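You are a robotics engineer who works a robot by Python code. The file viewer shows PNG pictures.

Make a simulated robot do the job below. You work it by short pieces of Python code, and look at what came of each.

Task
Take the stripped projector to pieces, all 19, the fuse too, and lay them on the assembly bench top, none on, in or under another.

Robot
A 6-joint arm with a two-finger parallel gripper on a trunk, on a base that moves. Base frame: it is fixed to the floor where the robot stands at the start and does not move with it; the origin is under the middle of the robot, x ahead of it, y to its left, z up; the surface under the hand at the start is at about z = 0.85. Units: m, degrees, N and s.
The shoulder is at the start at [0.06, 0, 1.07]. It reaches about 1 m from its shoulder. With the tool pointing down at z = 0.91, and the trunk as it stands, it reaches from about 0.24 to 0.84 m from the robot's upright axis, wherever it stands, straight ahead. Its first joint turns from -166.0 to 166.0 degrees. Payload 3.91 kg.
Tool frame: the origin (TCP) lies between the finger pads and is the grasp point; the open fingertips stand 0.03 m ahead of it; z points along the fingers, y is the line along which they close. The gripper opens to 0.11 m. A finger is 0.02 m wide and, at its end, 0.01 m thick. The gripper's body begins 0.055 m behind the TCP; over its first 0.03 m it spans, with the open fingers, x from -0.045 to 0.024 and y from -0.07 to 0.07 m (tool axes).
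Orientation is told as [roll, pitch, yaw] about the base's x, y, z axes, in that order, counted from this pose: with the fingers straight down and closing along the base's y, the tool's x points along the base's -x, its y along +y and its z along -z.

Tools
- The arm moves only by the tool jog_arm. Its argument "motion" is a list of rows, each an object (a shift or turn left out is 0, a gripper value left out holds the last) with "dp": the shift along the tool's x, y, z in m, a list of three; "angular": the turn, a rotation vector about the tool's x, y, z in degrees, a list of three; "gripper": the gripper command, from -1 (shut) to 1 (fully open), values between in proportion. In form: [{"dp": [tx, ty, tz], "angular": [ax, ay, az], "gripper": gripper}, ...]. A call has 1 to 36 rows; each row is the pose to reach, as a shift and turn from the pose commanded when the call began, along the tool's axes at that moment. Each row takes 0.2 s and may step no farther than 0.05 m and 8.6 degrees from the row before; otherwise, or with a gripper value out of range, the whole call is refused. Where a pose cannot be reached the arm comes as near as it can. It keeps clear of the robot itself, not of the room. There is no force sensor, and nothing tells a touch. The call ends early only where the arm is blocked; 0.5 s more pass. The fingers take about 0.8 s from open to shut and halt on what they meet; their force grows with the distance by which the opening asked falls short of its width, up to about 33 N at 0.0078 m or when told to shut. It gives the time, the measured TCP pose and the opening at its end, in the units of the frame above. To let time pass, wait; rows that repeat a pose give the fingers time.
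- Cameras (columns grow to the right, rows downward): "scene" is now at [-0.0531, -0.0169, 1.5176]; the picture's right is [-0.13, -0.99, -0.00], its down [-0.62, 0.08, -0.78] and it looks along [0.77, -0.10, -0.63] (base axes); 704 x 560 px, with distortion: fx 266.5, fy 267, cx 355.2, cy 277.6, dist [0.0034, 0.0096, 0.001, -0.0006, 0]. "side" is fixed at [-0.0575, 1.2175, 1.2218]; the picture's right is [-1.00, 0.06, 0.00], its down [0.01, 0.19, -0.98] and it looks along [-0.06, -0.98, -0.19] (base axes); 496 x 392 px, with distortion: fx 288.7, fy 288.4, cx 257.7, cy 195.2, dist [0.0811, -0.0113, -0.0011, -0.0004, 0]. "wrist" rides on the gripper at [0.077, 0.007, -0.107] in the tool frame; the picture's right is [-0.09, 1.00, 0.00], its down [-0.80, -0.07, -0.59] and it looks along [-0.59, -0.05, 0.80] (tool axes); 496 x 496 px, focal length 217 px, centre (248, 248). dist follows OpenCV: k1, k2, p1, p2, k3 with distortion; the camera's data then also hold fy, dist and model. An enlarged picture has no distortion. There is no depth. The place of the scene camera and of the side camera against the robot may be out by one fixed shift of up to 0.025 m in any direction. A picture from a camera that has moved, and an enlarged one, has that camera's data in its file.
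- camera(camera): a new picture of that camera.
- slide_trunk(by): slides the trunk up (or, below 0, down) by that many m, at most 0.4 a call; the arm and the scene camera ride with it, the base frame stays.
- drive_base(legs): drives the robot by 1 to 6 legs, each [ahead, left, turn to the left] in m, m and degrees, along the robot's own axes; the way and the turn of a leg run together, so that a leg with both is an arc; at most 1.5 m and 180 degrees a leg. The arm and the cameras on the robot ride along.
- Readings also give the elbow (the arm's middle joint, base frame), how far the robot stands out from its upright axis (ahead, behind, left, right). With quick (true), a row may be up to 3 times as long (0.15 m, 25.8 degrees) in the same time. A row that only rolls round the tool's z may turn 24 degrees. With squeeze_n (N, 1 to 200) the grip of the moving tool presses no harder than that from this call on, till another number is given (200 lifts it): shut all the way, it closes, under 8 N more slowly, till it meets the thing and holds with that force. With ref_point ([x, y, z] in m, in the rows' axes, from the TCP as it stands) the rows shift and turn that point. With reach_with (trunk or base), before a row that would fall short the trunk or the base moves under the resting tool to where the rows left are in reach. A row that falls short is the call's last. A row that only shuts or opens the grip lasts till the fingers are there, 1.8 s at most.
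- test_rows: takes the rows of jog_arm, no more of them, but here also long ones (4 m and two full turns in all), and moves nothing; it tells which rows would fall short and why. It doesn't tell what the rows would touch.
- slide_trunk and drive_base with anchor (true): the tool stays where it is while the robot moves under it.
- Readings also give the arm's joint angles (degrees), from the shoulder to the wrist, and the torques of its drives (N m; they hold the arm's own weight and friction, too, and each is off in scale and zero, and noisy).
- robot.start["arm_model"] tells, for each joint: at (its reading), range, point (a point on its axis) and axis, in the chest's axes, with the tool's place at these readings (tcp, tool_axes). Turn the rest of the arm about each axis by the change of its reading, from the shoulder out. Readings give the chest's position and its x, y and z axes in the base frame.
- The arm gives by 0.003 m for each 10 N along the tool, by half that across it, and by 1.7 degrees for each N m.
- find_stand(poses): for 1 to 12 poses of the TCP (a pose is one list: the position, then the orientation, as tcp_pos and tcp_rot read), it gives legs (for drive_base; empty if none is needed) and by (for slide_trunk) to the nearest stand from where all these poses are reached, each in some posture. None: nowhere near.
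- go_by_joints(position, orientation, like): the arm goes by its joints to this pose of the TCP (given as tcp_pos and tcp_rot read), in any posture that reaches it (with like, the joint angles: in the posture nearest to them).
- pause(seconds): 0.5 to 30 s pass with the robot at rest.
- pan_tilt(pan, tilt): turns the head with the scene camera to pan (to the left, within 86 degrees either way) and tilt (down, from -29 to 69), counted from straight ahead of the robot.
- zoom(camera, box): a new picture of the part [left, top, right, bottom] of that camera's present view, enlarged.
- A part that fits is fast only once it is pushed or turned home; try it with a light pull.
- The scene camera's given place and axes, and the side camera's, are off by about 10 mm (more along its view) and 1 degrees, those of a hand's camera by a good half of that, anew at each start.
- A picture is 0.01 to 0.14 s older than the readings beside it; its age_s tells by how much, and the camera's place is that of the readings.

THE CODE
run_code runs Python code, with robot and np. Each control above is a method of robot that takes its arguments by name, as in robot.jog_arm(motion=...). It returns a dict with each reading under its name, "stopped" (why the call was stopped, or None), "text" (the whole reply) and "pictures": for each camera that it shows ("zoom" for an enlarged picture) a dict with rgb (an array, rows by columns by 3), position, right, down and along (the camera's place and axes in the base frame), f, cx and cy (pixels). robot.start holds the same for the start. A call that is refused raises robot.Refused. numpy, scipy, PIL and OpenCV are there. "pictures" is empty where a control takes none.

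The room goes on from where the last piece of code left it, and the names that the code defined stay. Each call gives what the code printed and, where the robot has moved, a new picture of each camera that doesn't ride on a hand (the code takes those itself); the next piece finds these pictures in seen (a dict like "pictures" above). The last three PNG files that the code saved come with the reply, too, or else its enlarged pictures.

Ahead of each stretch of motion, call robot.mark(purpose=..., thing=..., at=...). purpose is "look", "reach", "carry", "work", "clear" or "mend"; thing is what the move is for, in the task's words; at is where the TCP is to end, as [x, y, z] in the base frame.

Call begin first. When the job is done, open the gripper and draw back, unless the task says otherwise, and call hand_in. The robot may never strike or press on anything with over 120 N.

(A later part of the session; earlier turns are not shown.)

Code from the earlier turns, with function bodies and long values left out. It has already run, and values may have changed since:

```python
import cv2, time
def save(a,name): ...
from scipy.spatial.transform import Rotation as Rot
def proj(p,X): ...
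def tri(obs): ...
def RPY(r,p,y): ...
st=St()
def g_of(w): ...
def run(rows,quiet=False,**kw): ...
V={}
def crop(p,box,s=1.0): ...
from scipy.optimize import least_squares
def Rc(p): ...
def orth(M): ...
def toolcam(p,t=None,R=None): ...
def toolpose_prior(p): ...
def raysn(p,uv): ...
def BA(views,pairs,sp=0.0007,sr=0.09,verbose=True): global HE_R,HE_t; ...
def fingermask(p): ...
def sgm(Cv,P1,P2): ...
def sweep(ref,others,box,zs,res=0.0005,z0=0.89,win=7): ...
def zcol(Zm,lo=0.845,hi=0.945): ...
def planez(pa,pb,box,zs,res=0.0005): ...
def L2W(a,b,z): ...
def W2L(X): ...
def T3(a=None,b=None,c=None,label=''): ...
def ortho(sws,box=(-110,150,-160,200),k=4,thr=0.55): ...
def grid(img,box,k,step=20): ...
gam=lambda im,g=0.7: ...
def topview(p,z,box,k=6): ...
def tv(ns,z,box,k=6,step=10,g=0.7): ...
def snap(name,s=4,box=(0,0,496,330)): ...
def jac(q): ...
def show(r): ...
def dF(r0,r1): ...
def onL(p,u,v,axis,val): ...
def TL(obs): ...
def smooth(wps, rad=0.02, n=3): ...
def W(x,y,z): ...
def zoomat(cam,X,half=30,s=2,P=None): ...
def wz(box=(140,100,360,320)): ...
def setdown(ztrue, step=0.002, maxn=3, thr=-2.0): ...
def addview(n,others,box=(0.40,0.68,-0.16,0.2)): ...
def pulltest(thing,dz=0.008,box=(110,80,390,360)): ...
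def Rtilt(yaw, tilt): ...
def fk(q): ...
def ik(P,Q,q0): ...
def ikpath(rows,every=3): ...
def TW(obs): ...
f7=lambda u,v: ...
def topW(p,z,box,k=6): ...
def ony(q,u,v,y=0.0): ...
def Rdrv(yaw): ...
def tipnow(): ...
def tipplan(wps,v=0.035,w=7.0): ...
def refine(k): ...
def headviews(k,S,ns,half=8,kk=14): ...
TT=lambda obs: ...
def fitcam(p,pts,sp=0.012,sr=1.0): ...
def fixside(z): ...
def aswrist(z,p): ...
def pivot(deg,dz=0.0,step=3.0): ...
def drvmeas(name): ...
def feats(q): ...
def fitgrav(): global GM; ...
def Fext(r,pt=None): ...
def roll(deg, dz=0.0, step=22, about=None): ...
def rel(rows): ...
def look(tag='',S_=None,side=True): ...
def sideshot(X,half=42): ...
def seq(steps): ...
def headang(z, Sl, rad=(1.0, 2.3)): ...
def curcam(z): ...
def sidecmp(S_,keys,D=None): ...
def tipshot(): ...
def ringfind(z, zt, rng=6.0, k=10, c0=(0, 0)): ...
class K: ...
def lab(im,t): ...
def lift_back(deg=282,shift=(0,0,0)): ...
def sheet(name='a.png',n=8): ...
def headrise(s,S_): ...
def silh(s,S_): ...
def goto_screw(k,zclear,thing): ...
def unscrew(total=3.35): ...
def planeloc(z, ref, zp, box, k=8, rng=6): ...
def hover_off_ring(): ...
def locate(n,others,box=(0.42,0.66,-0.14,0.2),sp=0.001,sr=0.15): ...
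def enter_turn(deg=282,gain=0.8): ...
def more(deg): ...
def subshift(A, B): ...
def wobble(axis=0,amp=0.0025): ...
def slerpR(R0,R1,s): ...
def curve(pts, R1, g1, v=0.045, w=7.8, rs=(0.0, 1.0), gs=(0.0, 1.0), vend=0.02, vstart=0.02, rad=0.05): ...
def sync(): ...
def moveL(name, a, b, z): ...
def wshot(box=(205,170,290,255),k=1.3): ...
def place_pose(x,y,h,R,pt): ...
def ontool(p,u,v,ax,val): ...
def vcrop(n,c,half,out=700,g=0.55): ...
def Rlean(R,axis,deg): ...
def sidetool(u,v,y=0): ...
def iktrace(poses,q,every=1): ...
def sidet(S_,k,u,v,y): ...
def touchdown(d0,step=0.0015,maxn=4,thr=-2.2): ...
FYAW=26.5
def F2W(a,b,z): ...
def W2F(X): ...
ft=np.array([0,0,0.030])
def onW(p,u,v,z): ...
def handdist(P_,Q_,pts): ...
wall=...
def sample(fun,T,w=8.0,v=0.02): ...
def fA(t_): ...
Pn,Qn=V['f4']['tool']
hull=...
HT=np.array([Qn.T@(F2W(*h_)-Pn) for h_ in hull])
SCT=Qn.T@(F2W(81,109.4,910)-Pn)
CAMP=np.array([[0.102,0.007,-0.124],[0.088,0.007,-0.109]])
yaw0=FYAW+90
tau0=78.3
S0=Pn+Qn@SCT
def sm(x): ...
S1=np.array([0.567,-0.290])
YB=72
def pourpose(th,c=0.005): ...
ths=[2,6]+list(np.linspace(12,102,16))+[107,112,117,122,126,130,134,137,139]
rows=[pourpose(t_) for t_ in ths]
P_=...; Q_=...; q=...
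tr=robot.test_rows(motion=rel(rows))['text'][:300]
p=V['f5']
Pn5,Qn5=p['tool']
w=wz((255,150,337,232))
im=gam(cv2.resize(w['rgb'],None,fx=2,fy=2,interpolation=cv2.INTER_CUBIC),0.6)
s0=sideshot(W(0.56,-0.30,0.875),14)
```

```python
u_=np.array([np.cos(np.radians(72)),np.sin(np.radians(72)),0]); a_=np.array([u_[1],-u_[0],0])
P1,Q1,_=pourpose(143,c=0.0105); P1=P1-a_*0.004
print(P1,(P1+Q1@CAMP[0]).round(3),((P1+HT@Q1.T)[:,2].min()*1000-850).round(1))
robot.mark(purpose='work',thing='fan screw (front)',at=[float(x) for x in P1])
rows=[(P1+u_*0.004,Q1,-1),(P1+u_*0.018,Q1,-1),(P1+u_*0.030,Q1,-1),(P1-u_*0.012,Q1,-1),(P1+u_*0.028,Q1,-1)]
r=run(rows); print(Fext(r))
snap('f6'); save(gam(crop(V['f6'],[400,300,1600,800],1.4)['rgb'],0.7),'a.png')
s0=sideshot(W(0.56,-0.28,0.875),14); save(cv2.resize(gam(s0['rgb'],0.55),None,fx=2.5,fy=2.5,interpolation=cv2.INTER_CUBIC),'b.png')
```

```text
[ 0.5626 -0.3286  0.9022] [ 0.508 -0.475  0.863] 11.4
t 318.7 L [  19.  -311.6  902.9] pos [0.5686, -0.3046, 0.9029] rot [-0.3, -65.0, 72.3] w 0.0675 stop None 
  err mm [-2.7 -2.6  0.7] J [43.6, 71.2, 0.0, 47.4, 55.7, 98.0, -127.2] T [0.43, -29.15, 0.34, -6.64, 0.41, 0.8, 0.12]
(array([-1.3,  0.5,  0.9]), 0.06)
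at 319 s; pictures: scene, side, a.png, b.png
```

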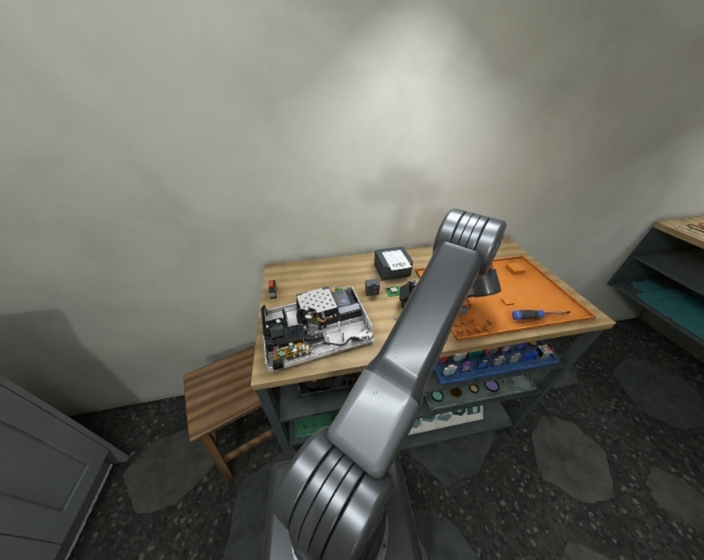

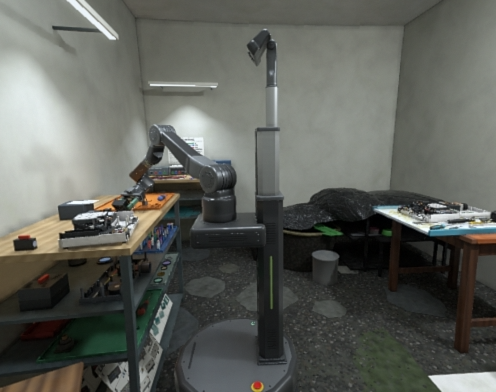

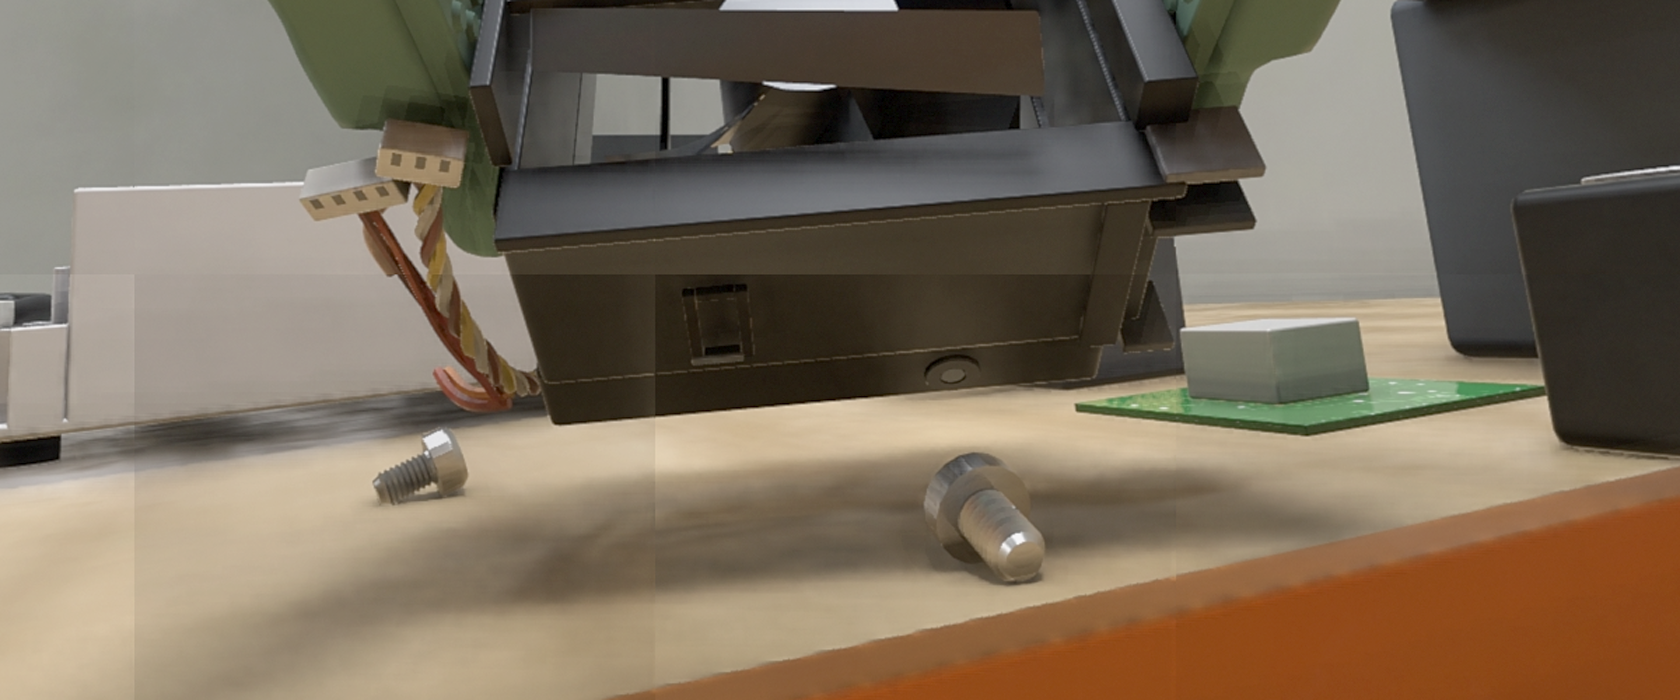

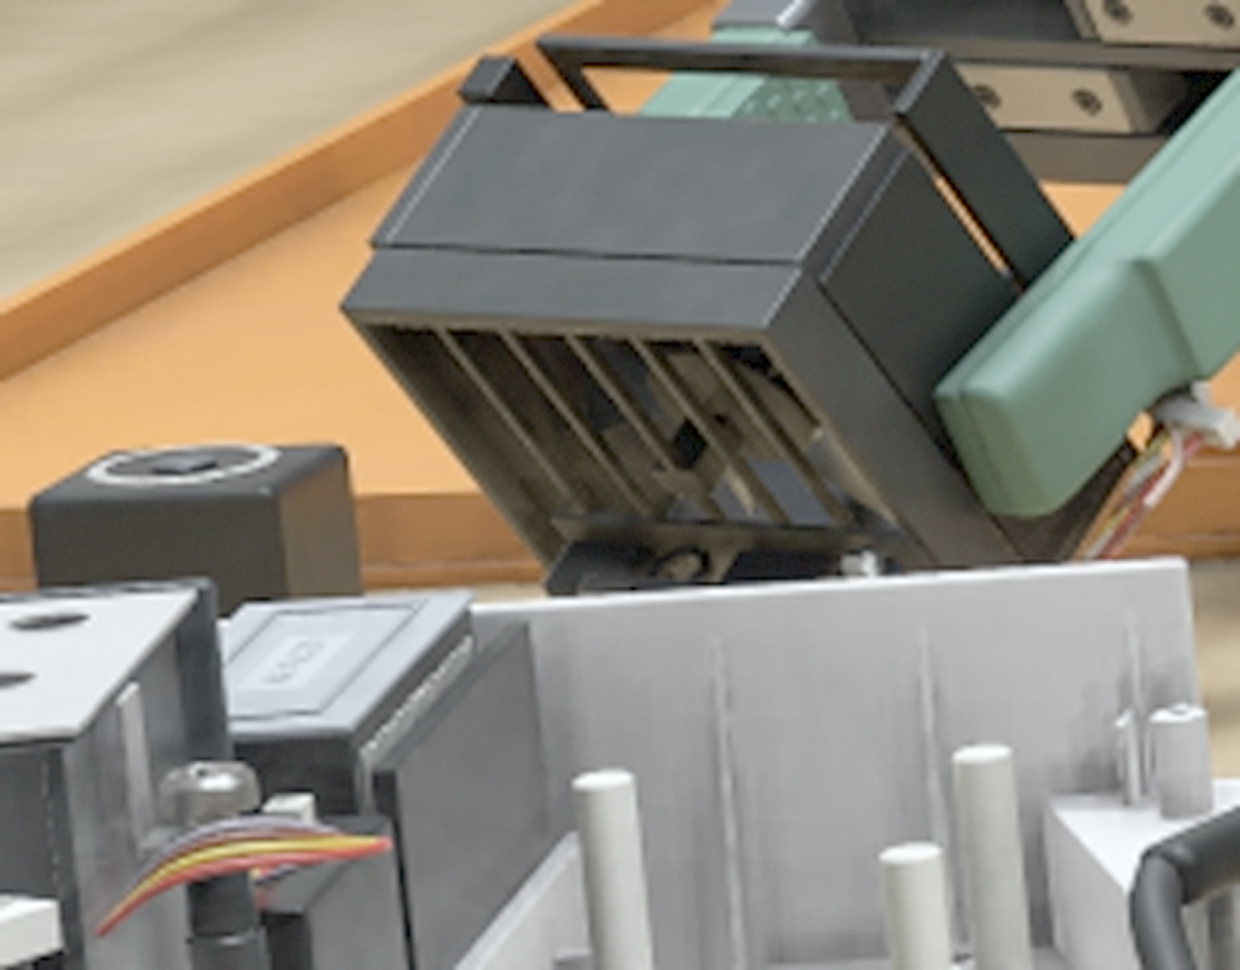

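```python
p=V['f6']; print('A',onW(p,400+975/1.4,300+505/1.4,0.8545).round(3),'first',onW(p,400+445/1.4,300+463/1.4,0.8545).round(3))
Pn,Qn=p['tool']; Sa=(Pn+Qn@SCT)[:2]; Sb=np.array([0.468,-0.322])
def backpose(th):
    s=(143-th)/(143-66); Q_=Rtilt(72+(110-72)*sm(s),tau0-th); xy=Sa+(Sb-Sa)*sm(s)
    c=0.012+0.010*np.sin(np.pi*s)-0.006*s
    return np.r_[xy-(Q_@SCT)[:2],0.850+c-(HT@Q_.T)[:,2].min()],Q_,-1
rows=sample(lambda t_: backpose(143-t_),77,7.5,0.02)
print(len(rows),[round((P_+Q_@CAMP[0])[2]*1000-850) for P_,Q_,_ in rows],[handdist(P_,Q_,wall)[0] for P_,Q_,_ in rows])
st.p=Pn.copy(); st.R=Qn
robot.mark(purpose='mend',thing='fan screw (front)',at=[float(x) for x in rows[-1][0]-[0,0,0.006]])
r=run(rows); print(Fext(r),((np.array(r['tcp_pos'])+HT@RPY(*r['tcp_rot']).T)[:,2]*1000-850).round(1))
z=zoomat('scene',st.p+[0,0,-0.03],30,1); save(gam(z['rgb']),'b.png')
snap('f7'); save(gam(crop(V['f7'],[300,0,1700,1000],1.0)['rgb'],0.7),'a.png')
```

```text
A [ 0.572 -0.321  0.854] first [ 0.533 -0.24   0.854]
12 [40, 65, 87, 108, 126, 143, 157, 171, 183, 194, 202, 208] [188, 188, 188, 189, 188, 183, 177, 170, 158, 145, 131, 116]
t 321.6 L [ -71.5 -289.2  917. ] pos [0.4757, -0.2969, 0.917] rot [0.0, 12.3, 109.8] w 0.0674 stop None 
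  err mm [4.1 0.6 2.1] J [24.9, 44.0, 0.0, 96.0, -16.5, 32.4, -121.4] T [0.89, -20.38, 0.72, -5.84, -0.7, -0.13, 0.09]
(array([-0.7,  0.5,  1.2]), 0.02) [ 8.4  8.1 51.8 51.5  8.6  8.4 10.9 16.  20.  25.8 37.7 37.4 48.5 48.2
 71.  67.  77.9]
at 322 s; pictures: scene, side, b.png, a.png
```

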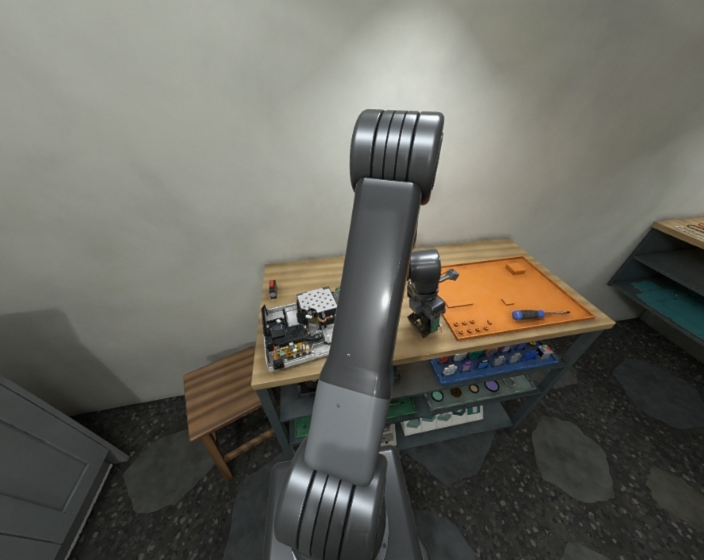

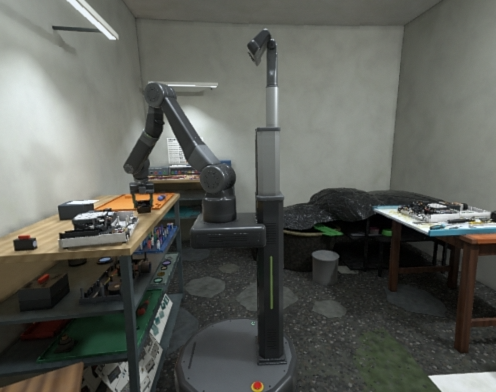

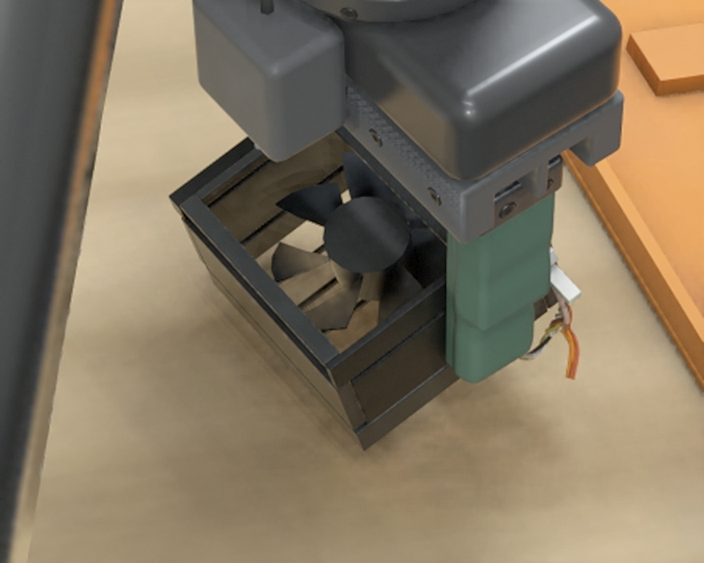

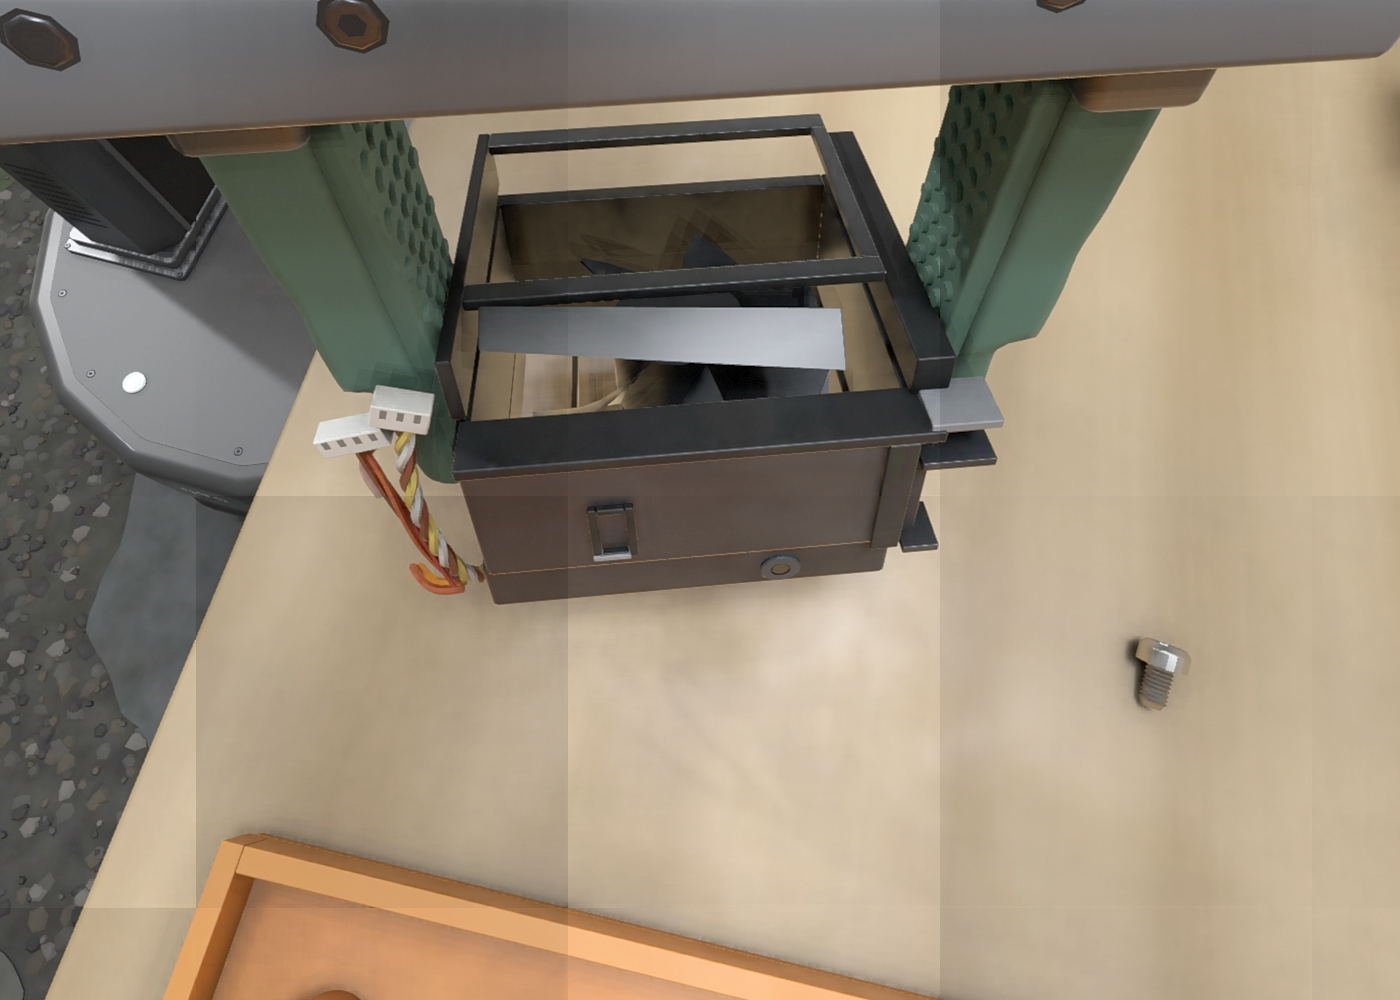

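```python
sync(); ok=touchdown(0.006); print(ok,Fext(st.last))
Pr,Qr=np.array(st.last['tcp_pos']),RPY(*st.last['tcp_rot']); print(((Pr+HT@Qr.T)[:,2]*1000-850).round(1))
z0=zoomat('scene',st.p+[0,0,-0.03],30,1)
if ok:
    r=run([(st.p+[0,0,0.0005],st.R,g_of(0.080))])
z=zoomat('scene',st.p+[0,0,-0.03],30,1); save(np.hstack([gam(z0['rgb']),gam(z['rgb'])]),'b.png')
snap('f8'); save(gam(crop(V['f8'],[300,0,1700,800],1.0)['rgb'],0.7),'a.png')
```

```text
read z 0.9092 F [-0.4 -0.3 -0.6] [0.3, 12.1, 109.9] 0.0674
  read z 0.9089 F [-0.3 -1.   0.1] [0.1, 12.2, 109.7] 0.0674
  read z 0.9088 F [-0.2 -1.  -1.2] [0.1, 12.1, 109.9] 0.0674
  read z 0.9067 F [ 0.1 -0.2 -0. ] [0.2, 12.1, 109.8] 0.0674
  read z 0.9052 F [ 0.1  1.1 -4.1] [0.0, 12.0, 109.8] 0.0674
True (array([-0.1,  1.8, -2.7]), 0.01)
[-3.3 -3.6 40.2 39.9 -3.3 -3.4 -1.   4.1  8.  13.8 25.7 25.4 36.5 36.2
 59.1 55.1 66. ]
t 325.5 L [ -72.8 -289.2  903.1] pos [0.4744, -0.2971, 0.9031] rot [0.1, 12.3, 109.8] w 0.0802 stop None 
  err mm [-1.3 -0.2 -2.4] J [24.9, 45.3, 0.0, 96.6, -17.5, 30.5, -120.1] T [0.11, -20.16, 0.71, -4.71, -0.74, -0.27, 0.08]
at 326 s; pictures: scene, side, b.png, a.png
```

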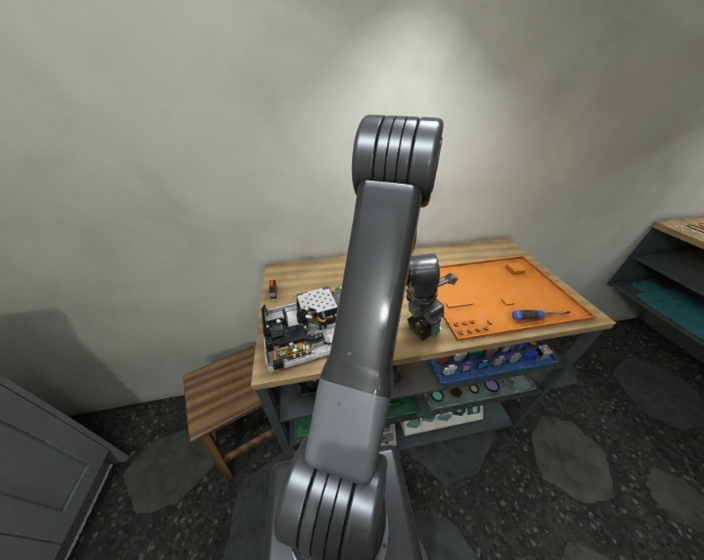

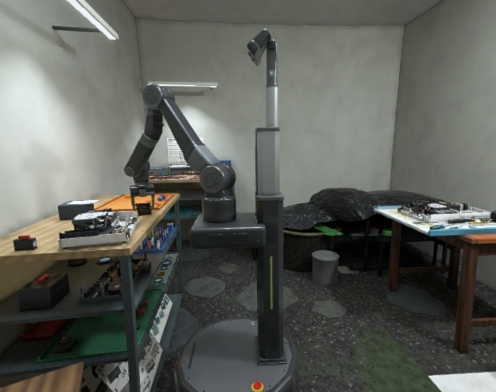

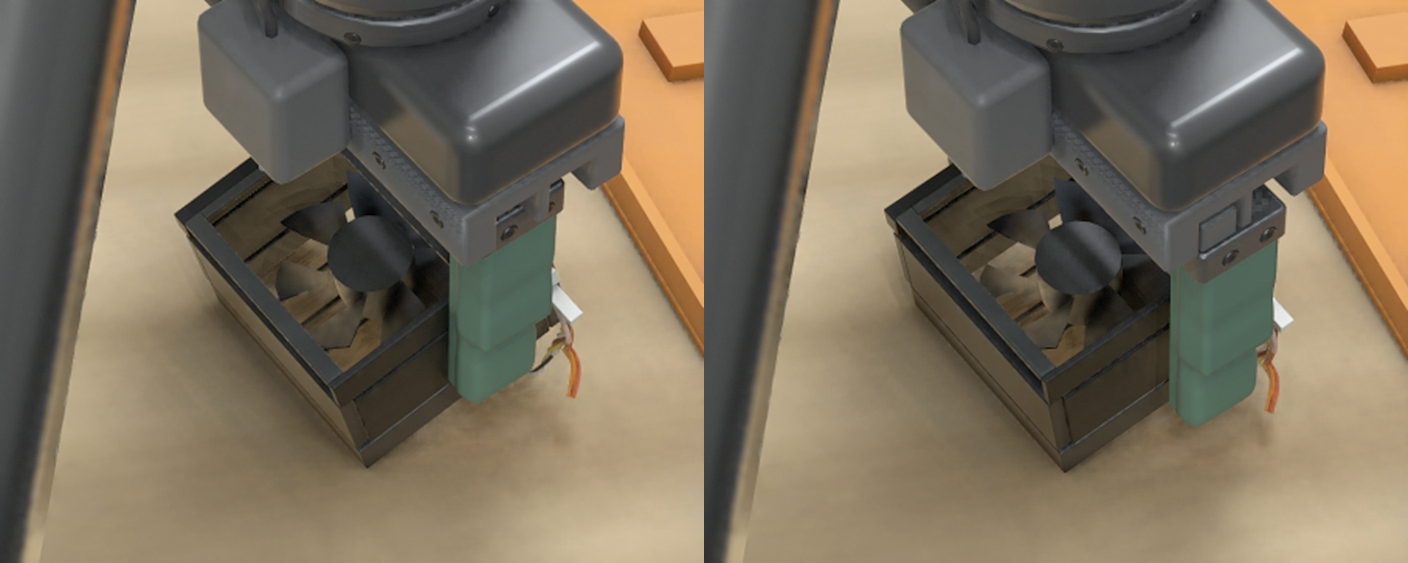

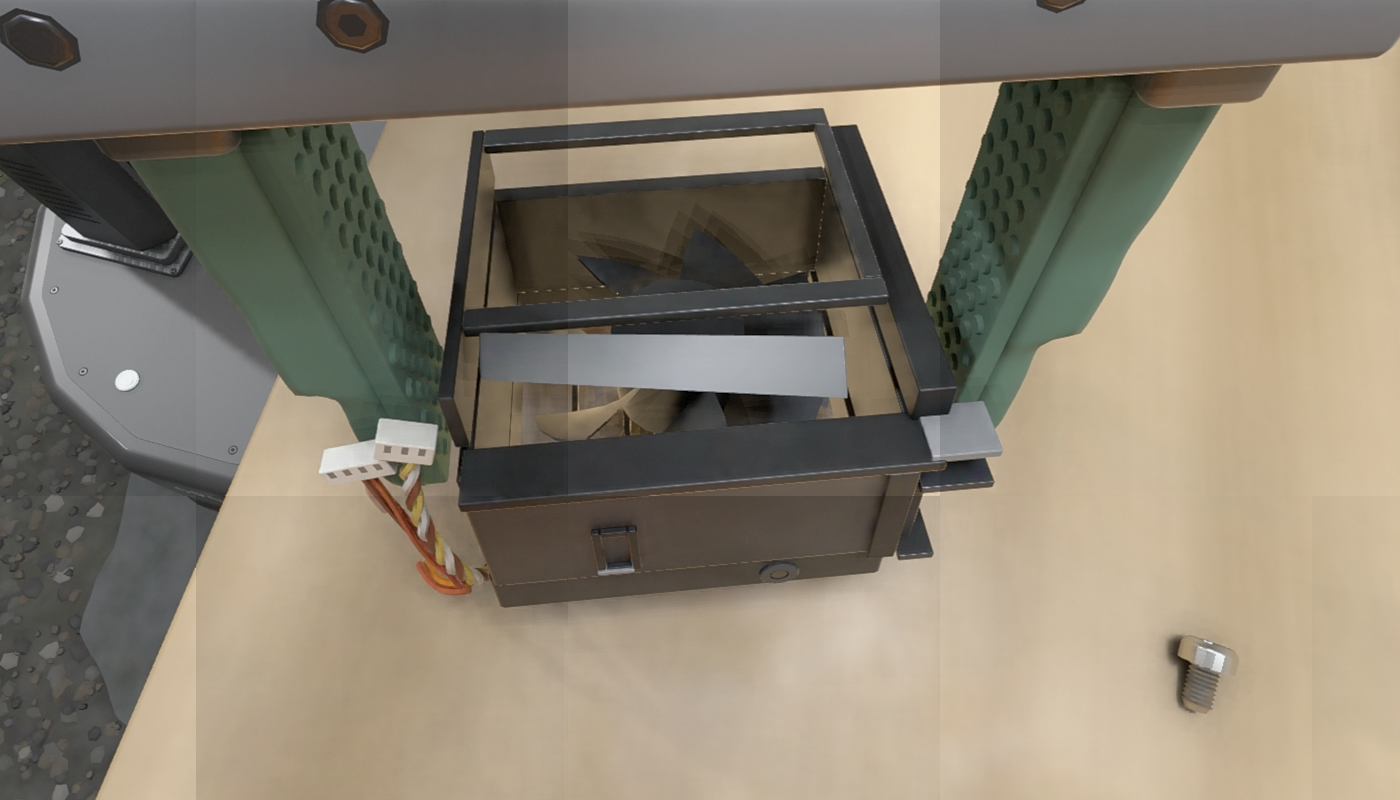

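```python
p3_=V['f3']; FPTS={}
for nm,(u,v,z) in dict(botF=(805,114,863),botR=(1168,104,863),flR=(1274,308,923),flF=(781,312,921.5),boss=(1104,516,927.5),win=(946,477,930.5),topF=(800,416,929),cor=(829,553,927.5)).items():
    FPTS[nm]=W2F(onW(p3_,u,v,F2W(0,0,z)[2]))
def fanfit(n,obs,R_init,P_init):
    X=np.array([FPTS[k_] for k_ in obs]); uv=np.array([obs[k_] for k_ in obs],float); c=np.array([94,135,897.])
    def res(x):
        Rm=Rot.from_rotvec(x[3:]).as_matrix()@R_init; return (proj(V[n],(X-c)/1000@Rm.T+P_init+x[:3])-uv).ravel()
    s=least_squares(res,np.zeros(6),x_scale=0.01); Rm=Rot.from_rotvec(s.x[3:]).as_matrix()@R_init; Pc=P_init+s.x[:3]
    print('rms',np.sqrt(np.mean(s.fun**2)).round(1),'theta',np.degrees(np.arccos(Rm[2,2])).round(1),'a axis',Rm[:,0].round(3),Pc.round(4))
    return (lambda a,b,z: Pc+Rm@((np.array([a,b,z])-c)/1000)),Rm,Pc
Ri=Rot.from_euler('z',20,degrees=True).as_matrix()@Rot.from_euler('x',70,degrees=True).as_matrix()
obs={k_:(u+300,v) for k_,(u,v) in dict(botF=(473,133),botR=(856,126),flR=(955,388),flF=(439,399),boss=(778,572),win=(615,550),topF=(459,510),cor=(501,606)).items()}
FW,RF_,PF_=fanfit('f8',obs,Ri,W(0.478,-0.305,0.88))
print([round(FW(*h_)[2]*1000-850,1) for h_ in hull])
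Pn,Qn=V['f8']['tool']; print('tip in fan',(RF_.T@(Pn+Qn@ft-PF_)*1000+[94,135,897]).round(1),'axis angle',np.degrees(np.arccos(-(RF_.T@Qn[:,2])[2])).round(1))
```

```text
rms 2.6 theta 72.3 a axis [ 0.941  0.338 -0.004] [ 0.4754 -0.2964  0.8774]
[np.float64(-2.4), np.float64(-2.7), np.float64(42.9), np.float64(42.6), np.float64(-6.4), np.float64(-6.5), np.float64(-4.7), np.float64(-0.5), np.float64(3.1), np.float64(8.7), np.float64(20.3), np.float64(20.0), np.float64(31.2), np.float64(30.9), np.float64(54.7), np.float64(51.0), np.float64(62.4)]
tip in fan [ 94.  129.9 901.4] axis angle 84.5
at 326 s; pictures: none, as the robot has not moved
```

```python
st.p=Pn.copy(); st.R=Qn
tip0=Pn+Qn@ft; tip1=FW(94,128.5,904.5); R1=Rtilt(109.8,58); Ra=st.R.copy()
rows=sample(lambda s:(tip0+(tip1-tip0)*s-slerpR(Ra,R1,s)@ft,slerpR(Ra,R1,s),st.g),1,7.5,0.02)
P_,Q_,_=rows[-1]; print(len(rows),P_.round(3),handdist(P_,Q_,wall),'bump h',((P_+Q_@[-0.045,0,-0.057])[2]*1000-848).round(),'tip corner',((P_+Q_@[-0.01,0,0.03])[2]*1000-848).round()); ikpath(rows,3)
robot.mark(purpose='reach',thing='exhaust fan',at=[float(x) for x in P_])
r=run(rows); print(Fext(r))
snap('f9'); save(gam(crop(V['f9'],[300,0,1700,800],1.0)['rgb'],0.7),'a.png')
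Pn,Qn=V['f9']['tool']; print('tip in fan',(RF_.T@(Pn+Qn@ft-PF_)*1000+[94,135,897]).round(1))
z=zoomat('scene',st.p+[0,0,-0.01],30,1); save(gam(z['rgb']),'b.png')
```

```text
7 [ 0.47  -0.281  0.889] (25, 2) bump h 33.0 tip corner 17.0
0 [ 0.474 -0.293  0.902] [  24.   45.    0.  103.  -36.   23. -101.]
3 [ 0.472 -0.286  0.897] [  28.   48.    0.  114. -115.   27.  -27.]
6 [ 0.47  -0.281  0.889] [  25.   55.    0.  118. -132.   53.   -6.]
t 327.5 L [ -74.7 -273.1  892. ] pos [0.4699, -0.2815, 0.892] rot [0.0, 58.2, 110.1] w 0.0802 stop None 
  err mm [ 0.1 -0.4  2.7] J [25.2, 54.9, 0.0, 118.1, -131.6, 53.5, -6.2] T [0.85, -19.07, 0.32, -1.16, -0.07, 0.96, 0.08]
(array([-0.3, -1.7, -0.7]), 0.01)
tip in fan [ 94.2 130.1 905.5]
at 327 s; pictures: scene, side, a.png, b.png
```

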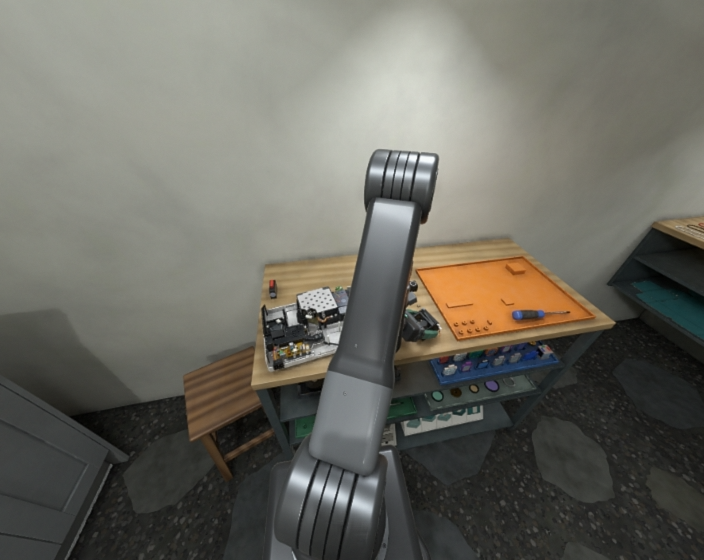

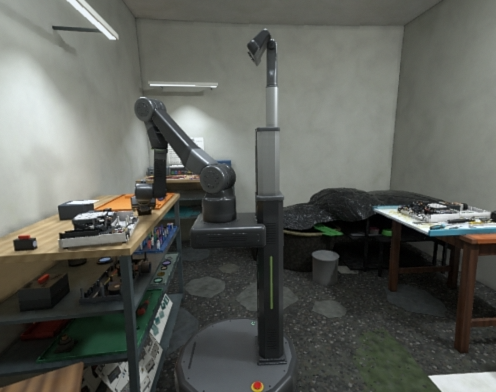

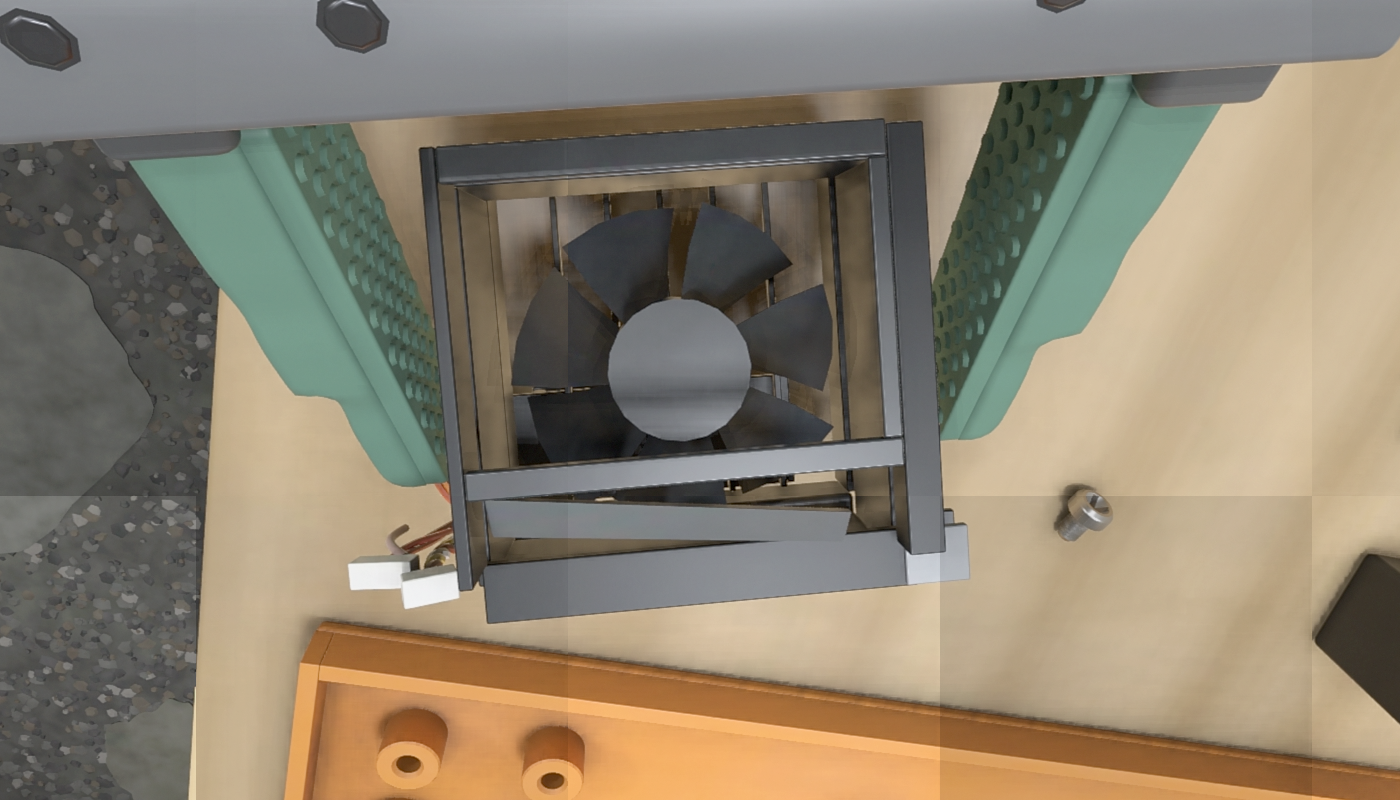

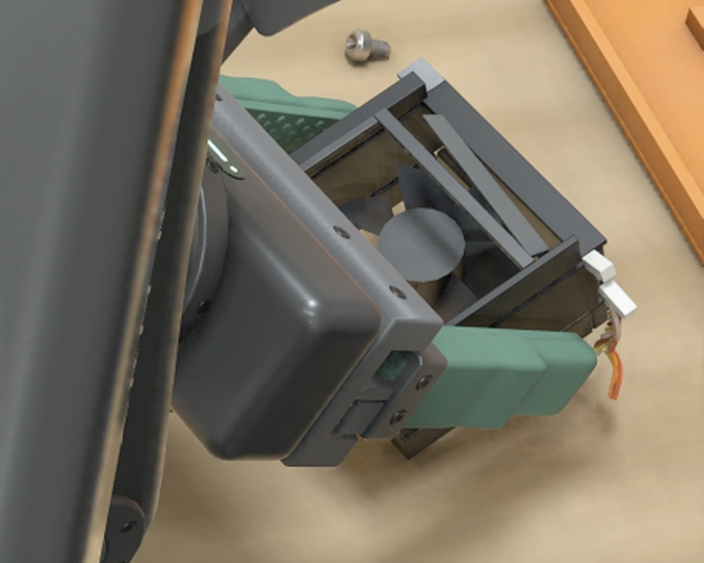

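```python
r=run([(st.p+[0,0,-0.0005],st.R,-1)]); print(Fext(r))
Pn,Qn=np.array(r['tcp_pos']),RPY(*r['tcp_rot'])
hull2=[h_ if h_[1]>100 else (h_[0],102,h_[2]) for h_ in hull]
HT=np.array([Qn.T@(FW(*h_)-Pn) for h_ in hull2]); SCT=Qn.T@(FW(67,109.4,910)-Pn); Sa=FW(67,109.4,910)[:2]; Sb=np.array([0.487,-0.292]); zlow=(Pn+HT@Qn.T)[:,2].min(); print(zlow,Sa)
def pour2(th):
    s=(th-72.3)/(182-72.3); Q_=Rtilt(110+(78-110)*sm(s*2.2),130.5-th); xy=Sa+(Sb-Sa)*np.array([sm(s*1.8),sm(s*1.4-0.1)])
    c=min(1,s*14)*(0.008+0.004*np.sin(np.pi*min(1,s*1.6)))
    return np.r_[xy-(Q_@SCT)[:2],zlow+c-(HT@Q_.T)[:,2].min()],Q_,-1
rows=[pour2(t_) for t_ in [74.5,79]+list(np.linspace(85,160,13))+[165,170,174,178,181]]
q=ikpath(rows,3); print([round((P_+Q_@CAMP[0])[2]*1000-850) for P_,Q_,_ in rows],(rows[-1][0]+rows[-1][1]@CAMP[0]).round(3))
print(max(np.degrees(np.linalg.norm(Rot.from_matrix(rows[i][1].T@rows[i+1][1]).as_rotvec())) for i in range(len(rows)-1)))
if r['grip_width']>0.06:
    st.p=Pn-[0,0,0.001]; st.R=Qn
    robot.mark(purpose='work',thing='fan screw (front)',at=[float(x) for x in rows[-1][0]])
    r=run(rows); print(Fext(r))
    snap('f10'); save(gam(crop(V['f10'],[200,0,1800,1000],1.0)['rgb'],0.7),'a.png')
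    s0=sideshot(W(0.50,-0.30,0.875),14); save(cv2.resize(gam(s0['rgb'],0.55),None,fx=2,fy=2,interpolation=cv2.INTER_CUBIC),'b.png')
```

```text
t 328.6 L [ -73.6 -272.8  890.7] pos [0.471, -0.2811, 0.8907] rot [0.4, 58.0, 110.3] w 0.0676 stop None 
  err mm [1.2 0.  1.9] J [25.0, 54.9, 0.0, 118.0, -131.3, 53.2, -6.5] T [0.43, -20.51, 0.99, -1.07, -0.14, 1.0, 0.07]
(array([-0.7, -0.3,  0.7]), -0.0)
0.845893556356444 [ 0.4567 -0.3246]
0 [ 0.472 -0.282  0.894] [  26.   54.    0.  117. -131.   50.   -8.]
3 [ 0.488 -0.295  0.909] [ 23.  48.   0. 109. -91.  32. -38.]
6 [ 0.506 -0.31   0.916] [ 22.  49.   0.  91. -32.  40. -80.]
9 [ 0.512 -0.316  0.914] [  28.   50.    0.   79.   -2.   50. -104.]
12 [ 0.51  -0.322  0.908] [  35.   54.    0.   70.   17.   64. -122.]
15 [ 0.507 -0.332  0.904] [  41.   60.    0.   61.   30.   79. -130.]
18 [ 0.506 -0.339  0.9  ] [  45.   65.    0.   54.   38.   91. -133.]
19 [ 0.506 -0.34   0.899] [  46.   67.    0.   53.   40.   93. -134.]
[198, 208, 215, 220, 222, 221, 218, 211, 202, 191, 178, 162, 147, 131, 113, 98, 84, 71, 59, 49] [ 0.465 -0.496  0.899]
8.59695530432713
t 333.0 L [ -50.6 -337.8  900.2] pos [0.5041, -0.3415, 0.9002] rot [-0.3, -50.2, 78.2] w 0.0677 stop None 
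  err mm [-1.4 -1.2  1. ] J [45.8, 65.9, 0.0, 53.8, 39.8, 93.0, -133.9] T [0.28, -27.76, 0.32, -6.43, -0.14, 0.68, 0.13]
(array([-1.5,  0.2,  0.3]), 0.07)
at 333 s; pictures: scene, side, a.png, b.png
```

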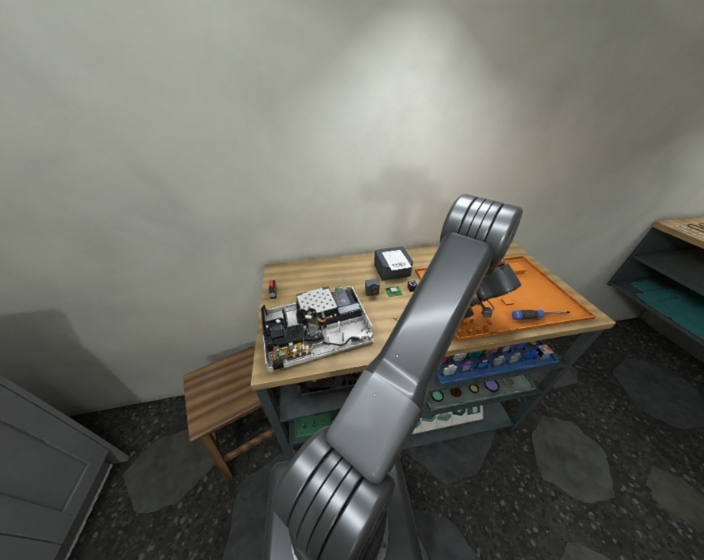

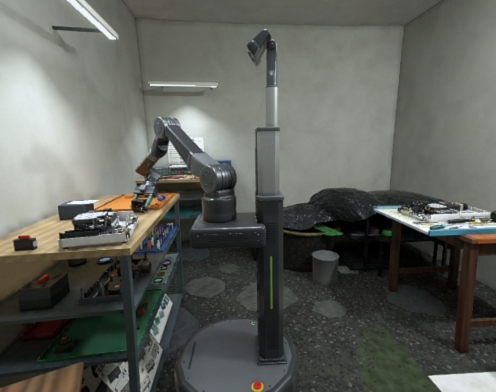

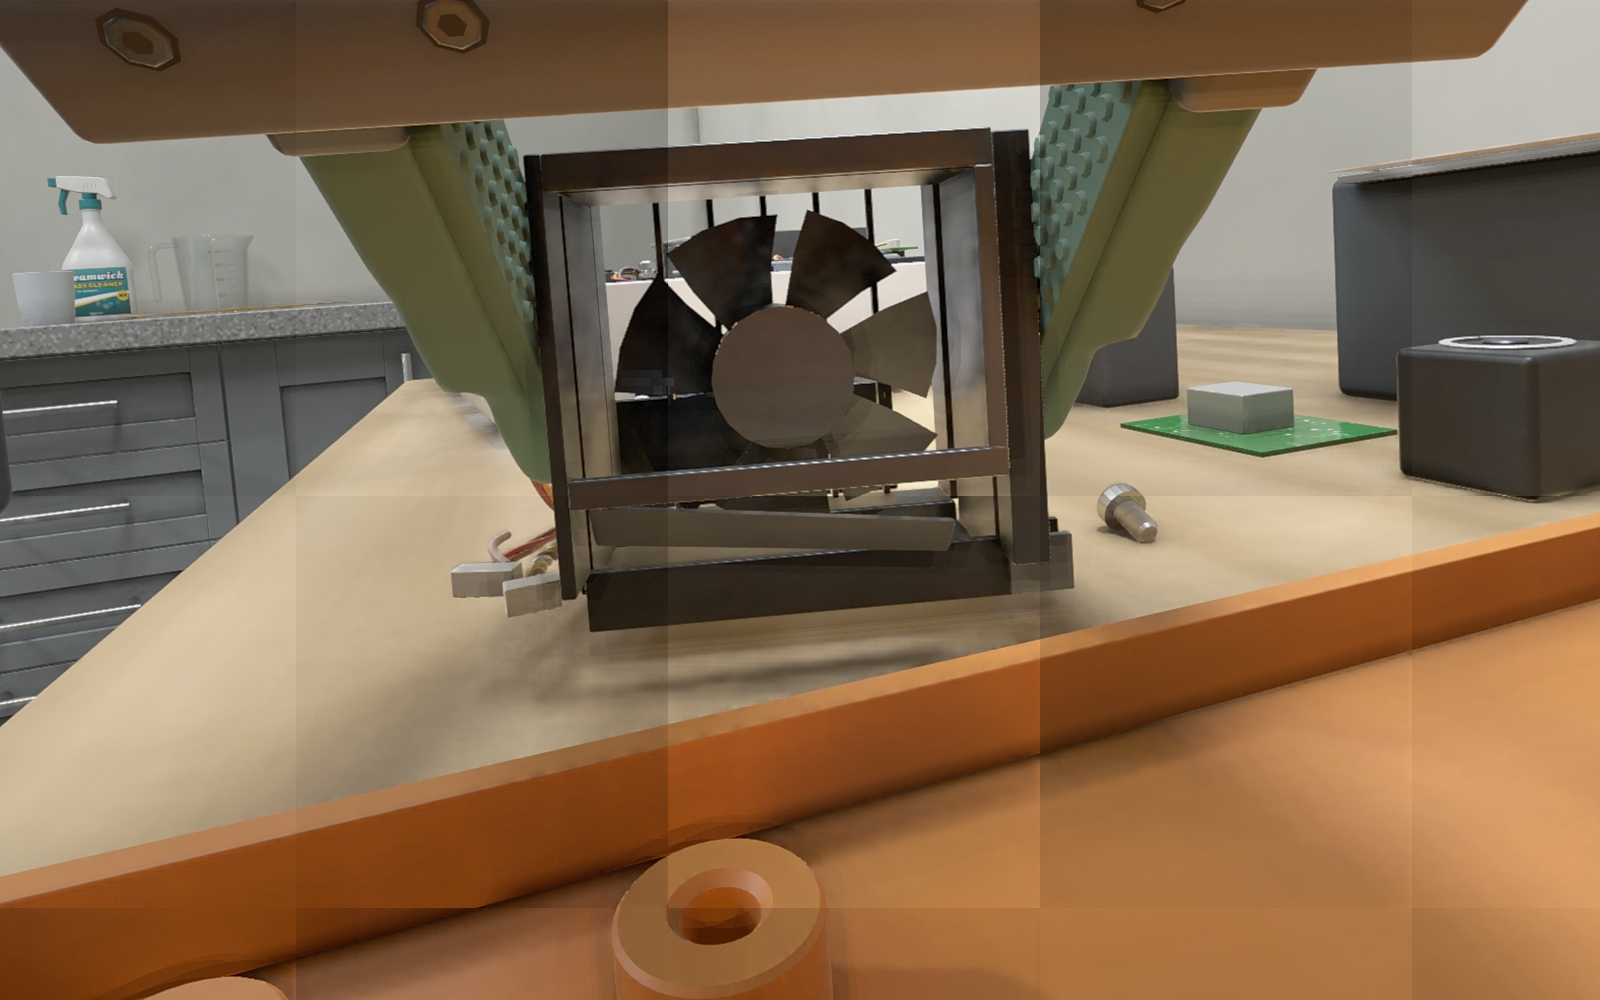

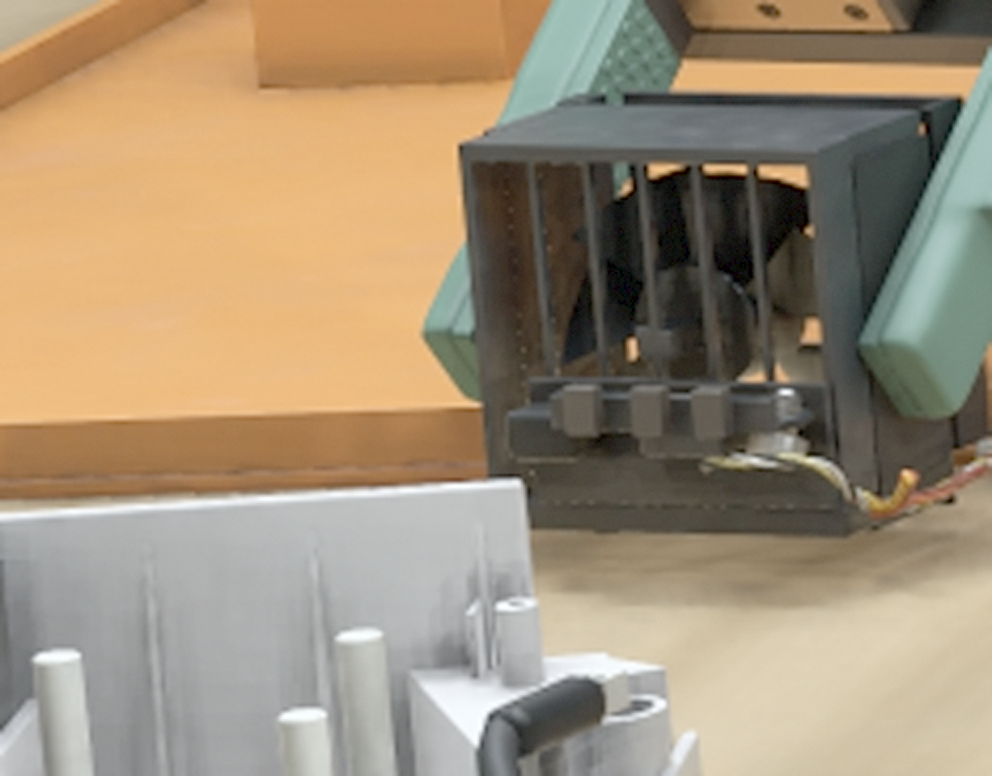

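```python
Pn,Qn=np.array(st.last['tcp_pos']),RPY(*st.last['tcp_rot'])
ims=[]
for i in range(4):
    s0=sideshot(Pn+Qn@SCT+[0.001*i,0,0.001*i],14); u,v=proj(s0,[Pn+Qn@SCT])[0]
    M_=np.array([[8,0,400-8*u],[0,8,330-8*v]]); ims.append(cv2.warpAffine(s0['rgb'],M_,(800,660),flags=cv2.INTER_CUBIC).astype(float))
save(gam(np.mean(ims,0).astype(np.uint8),0.6),'a.png')
save(np.hstack([gam(cv2.resize(V[n]['rgb'][y0:y0+130,x0:x0+130],None,fx=5,fy=5,interpolation=cv2.INTER_CUBIC),0.6) for n,x0,y0 in [('p3',790,390),('p6',1080,440),('p18',935,370)]]),'b.png')
```

```text
at 333 s; pictures: a.png, b.png
```

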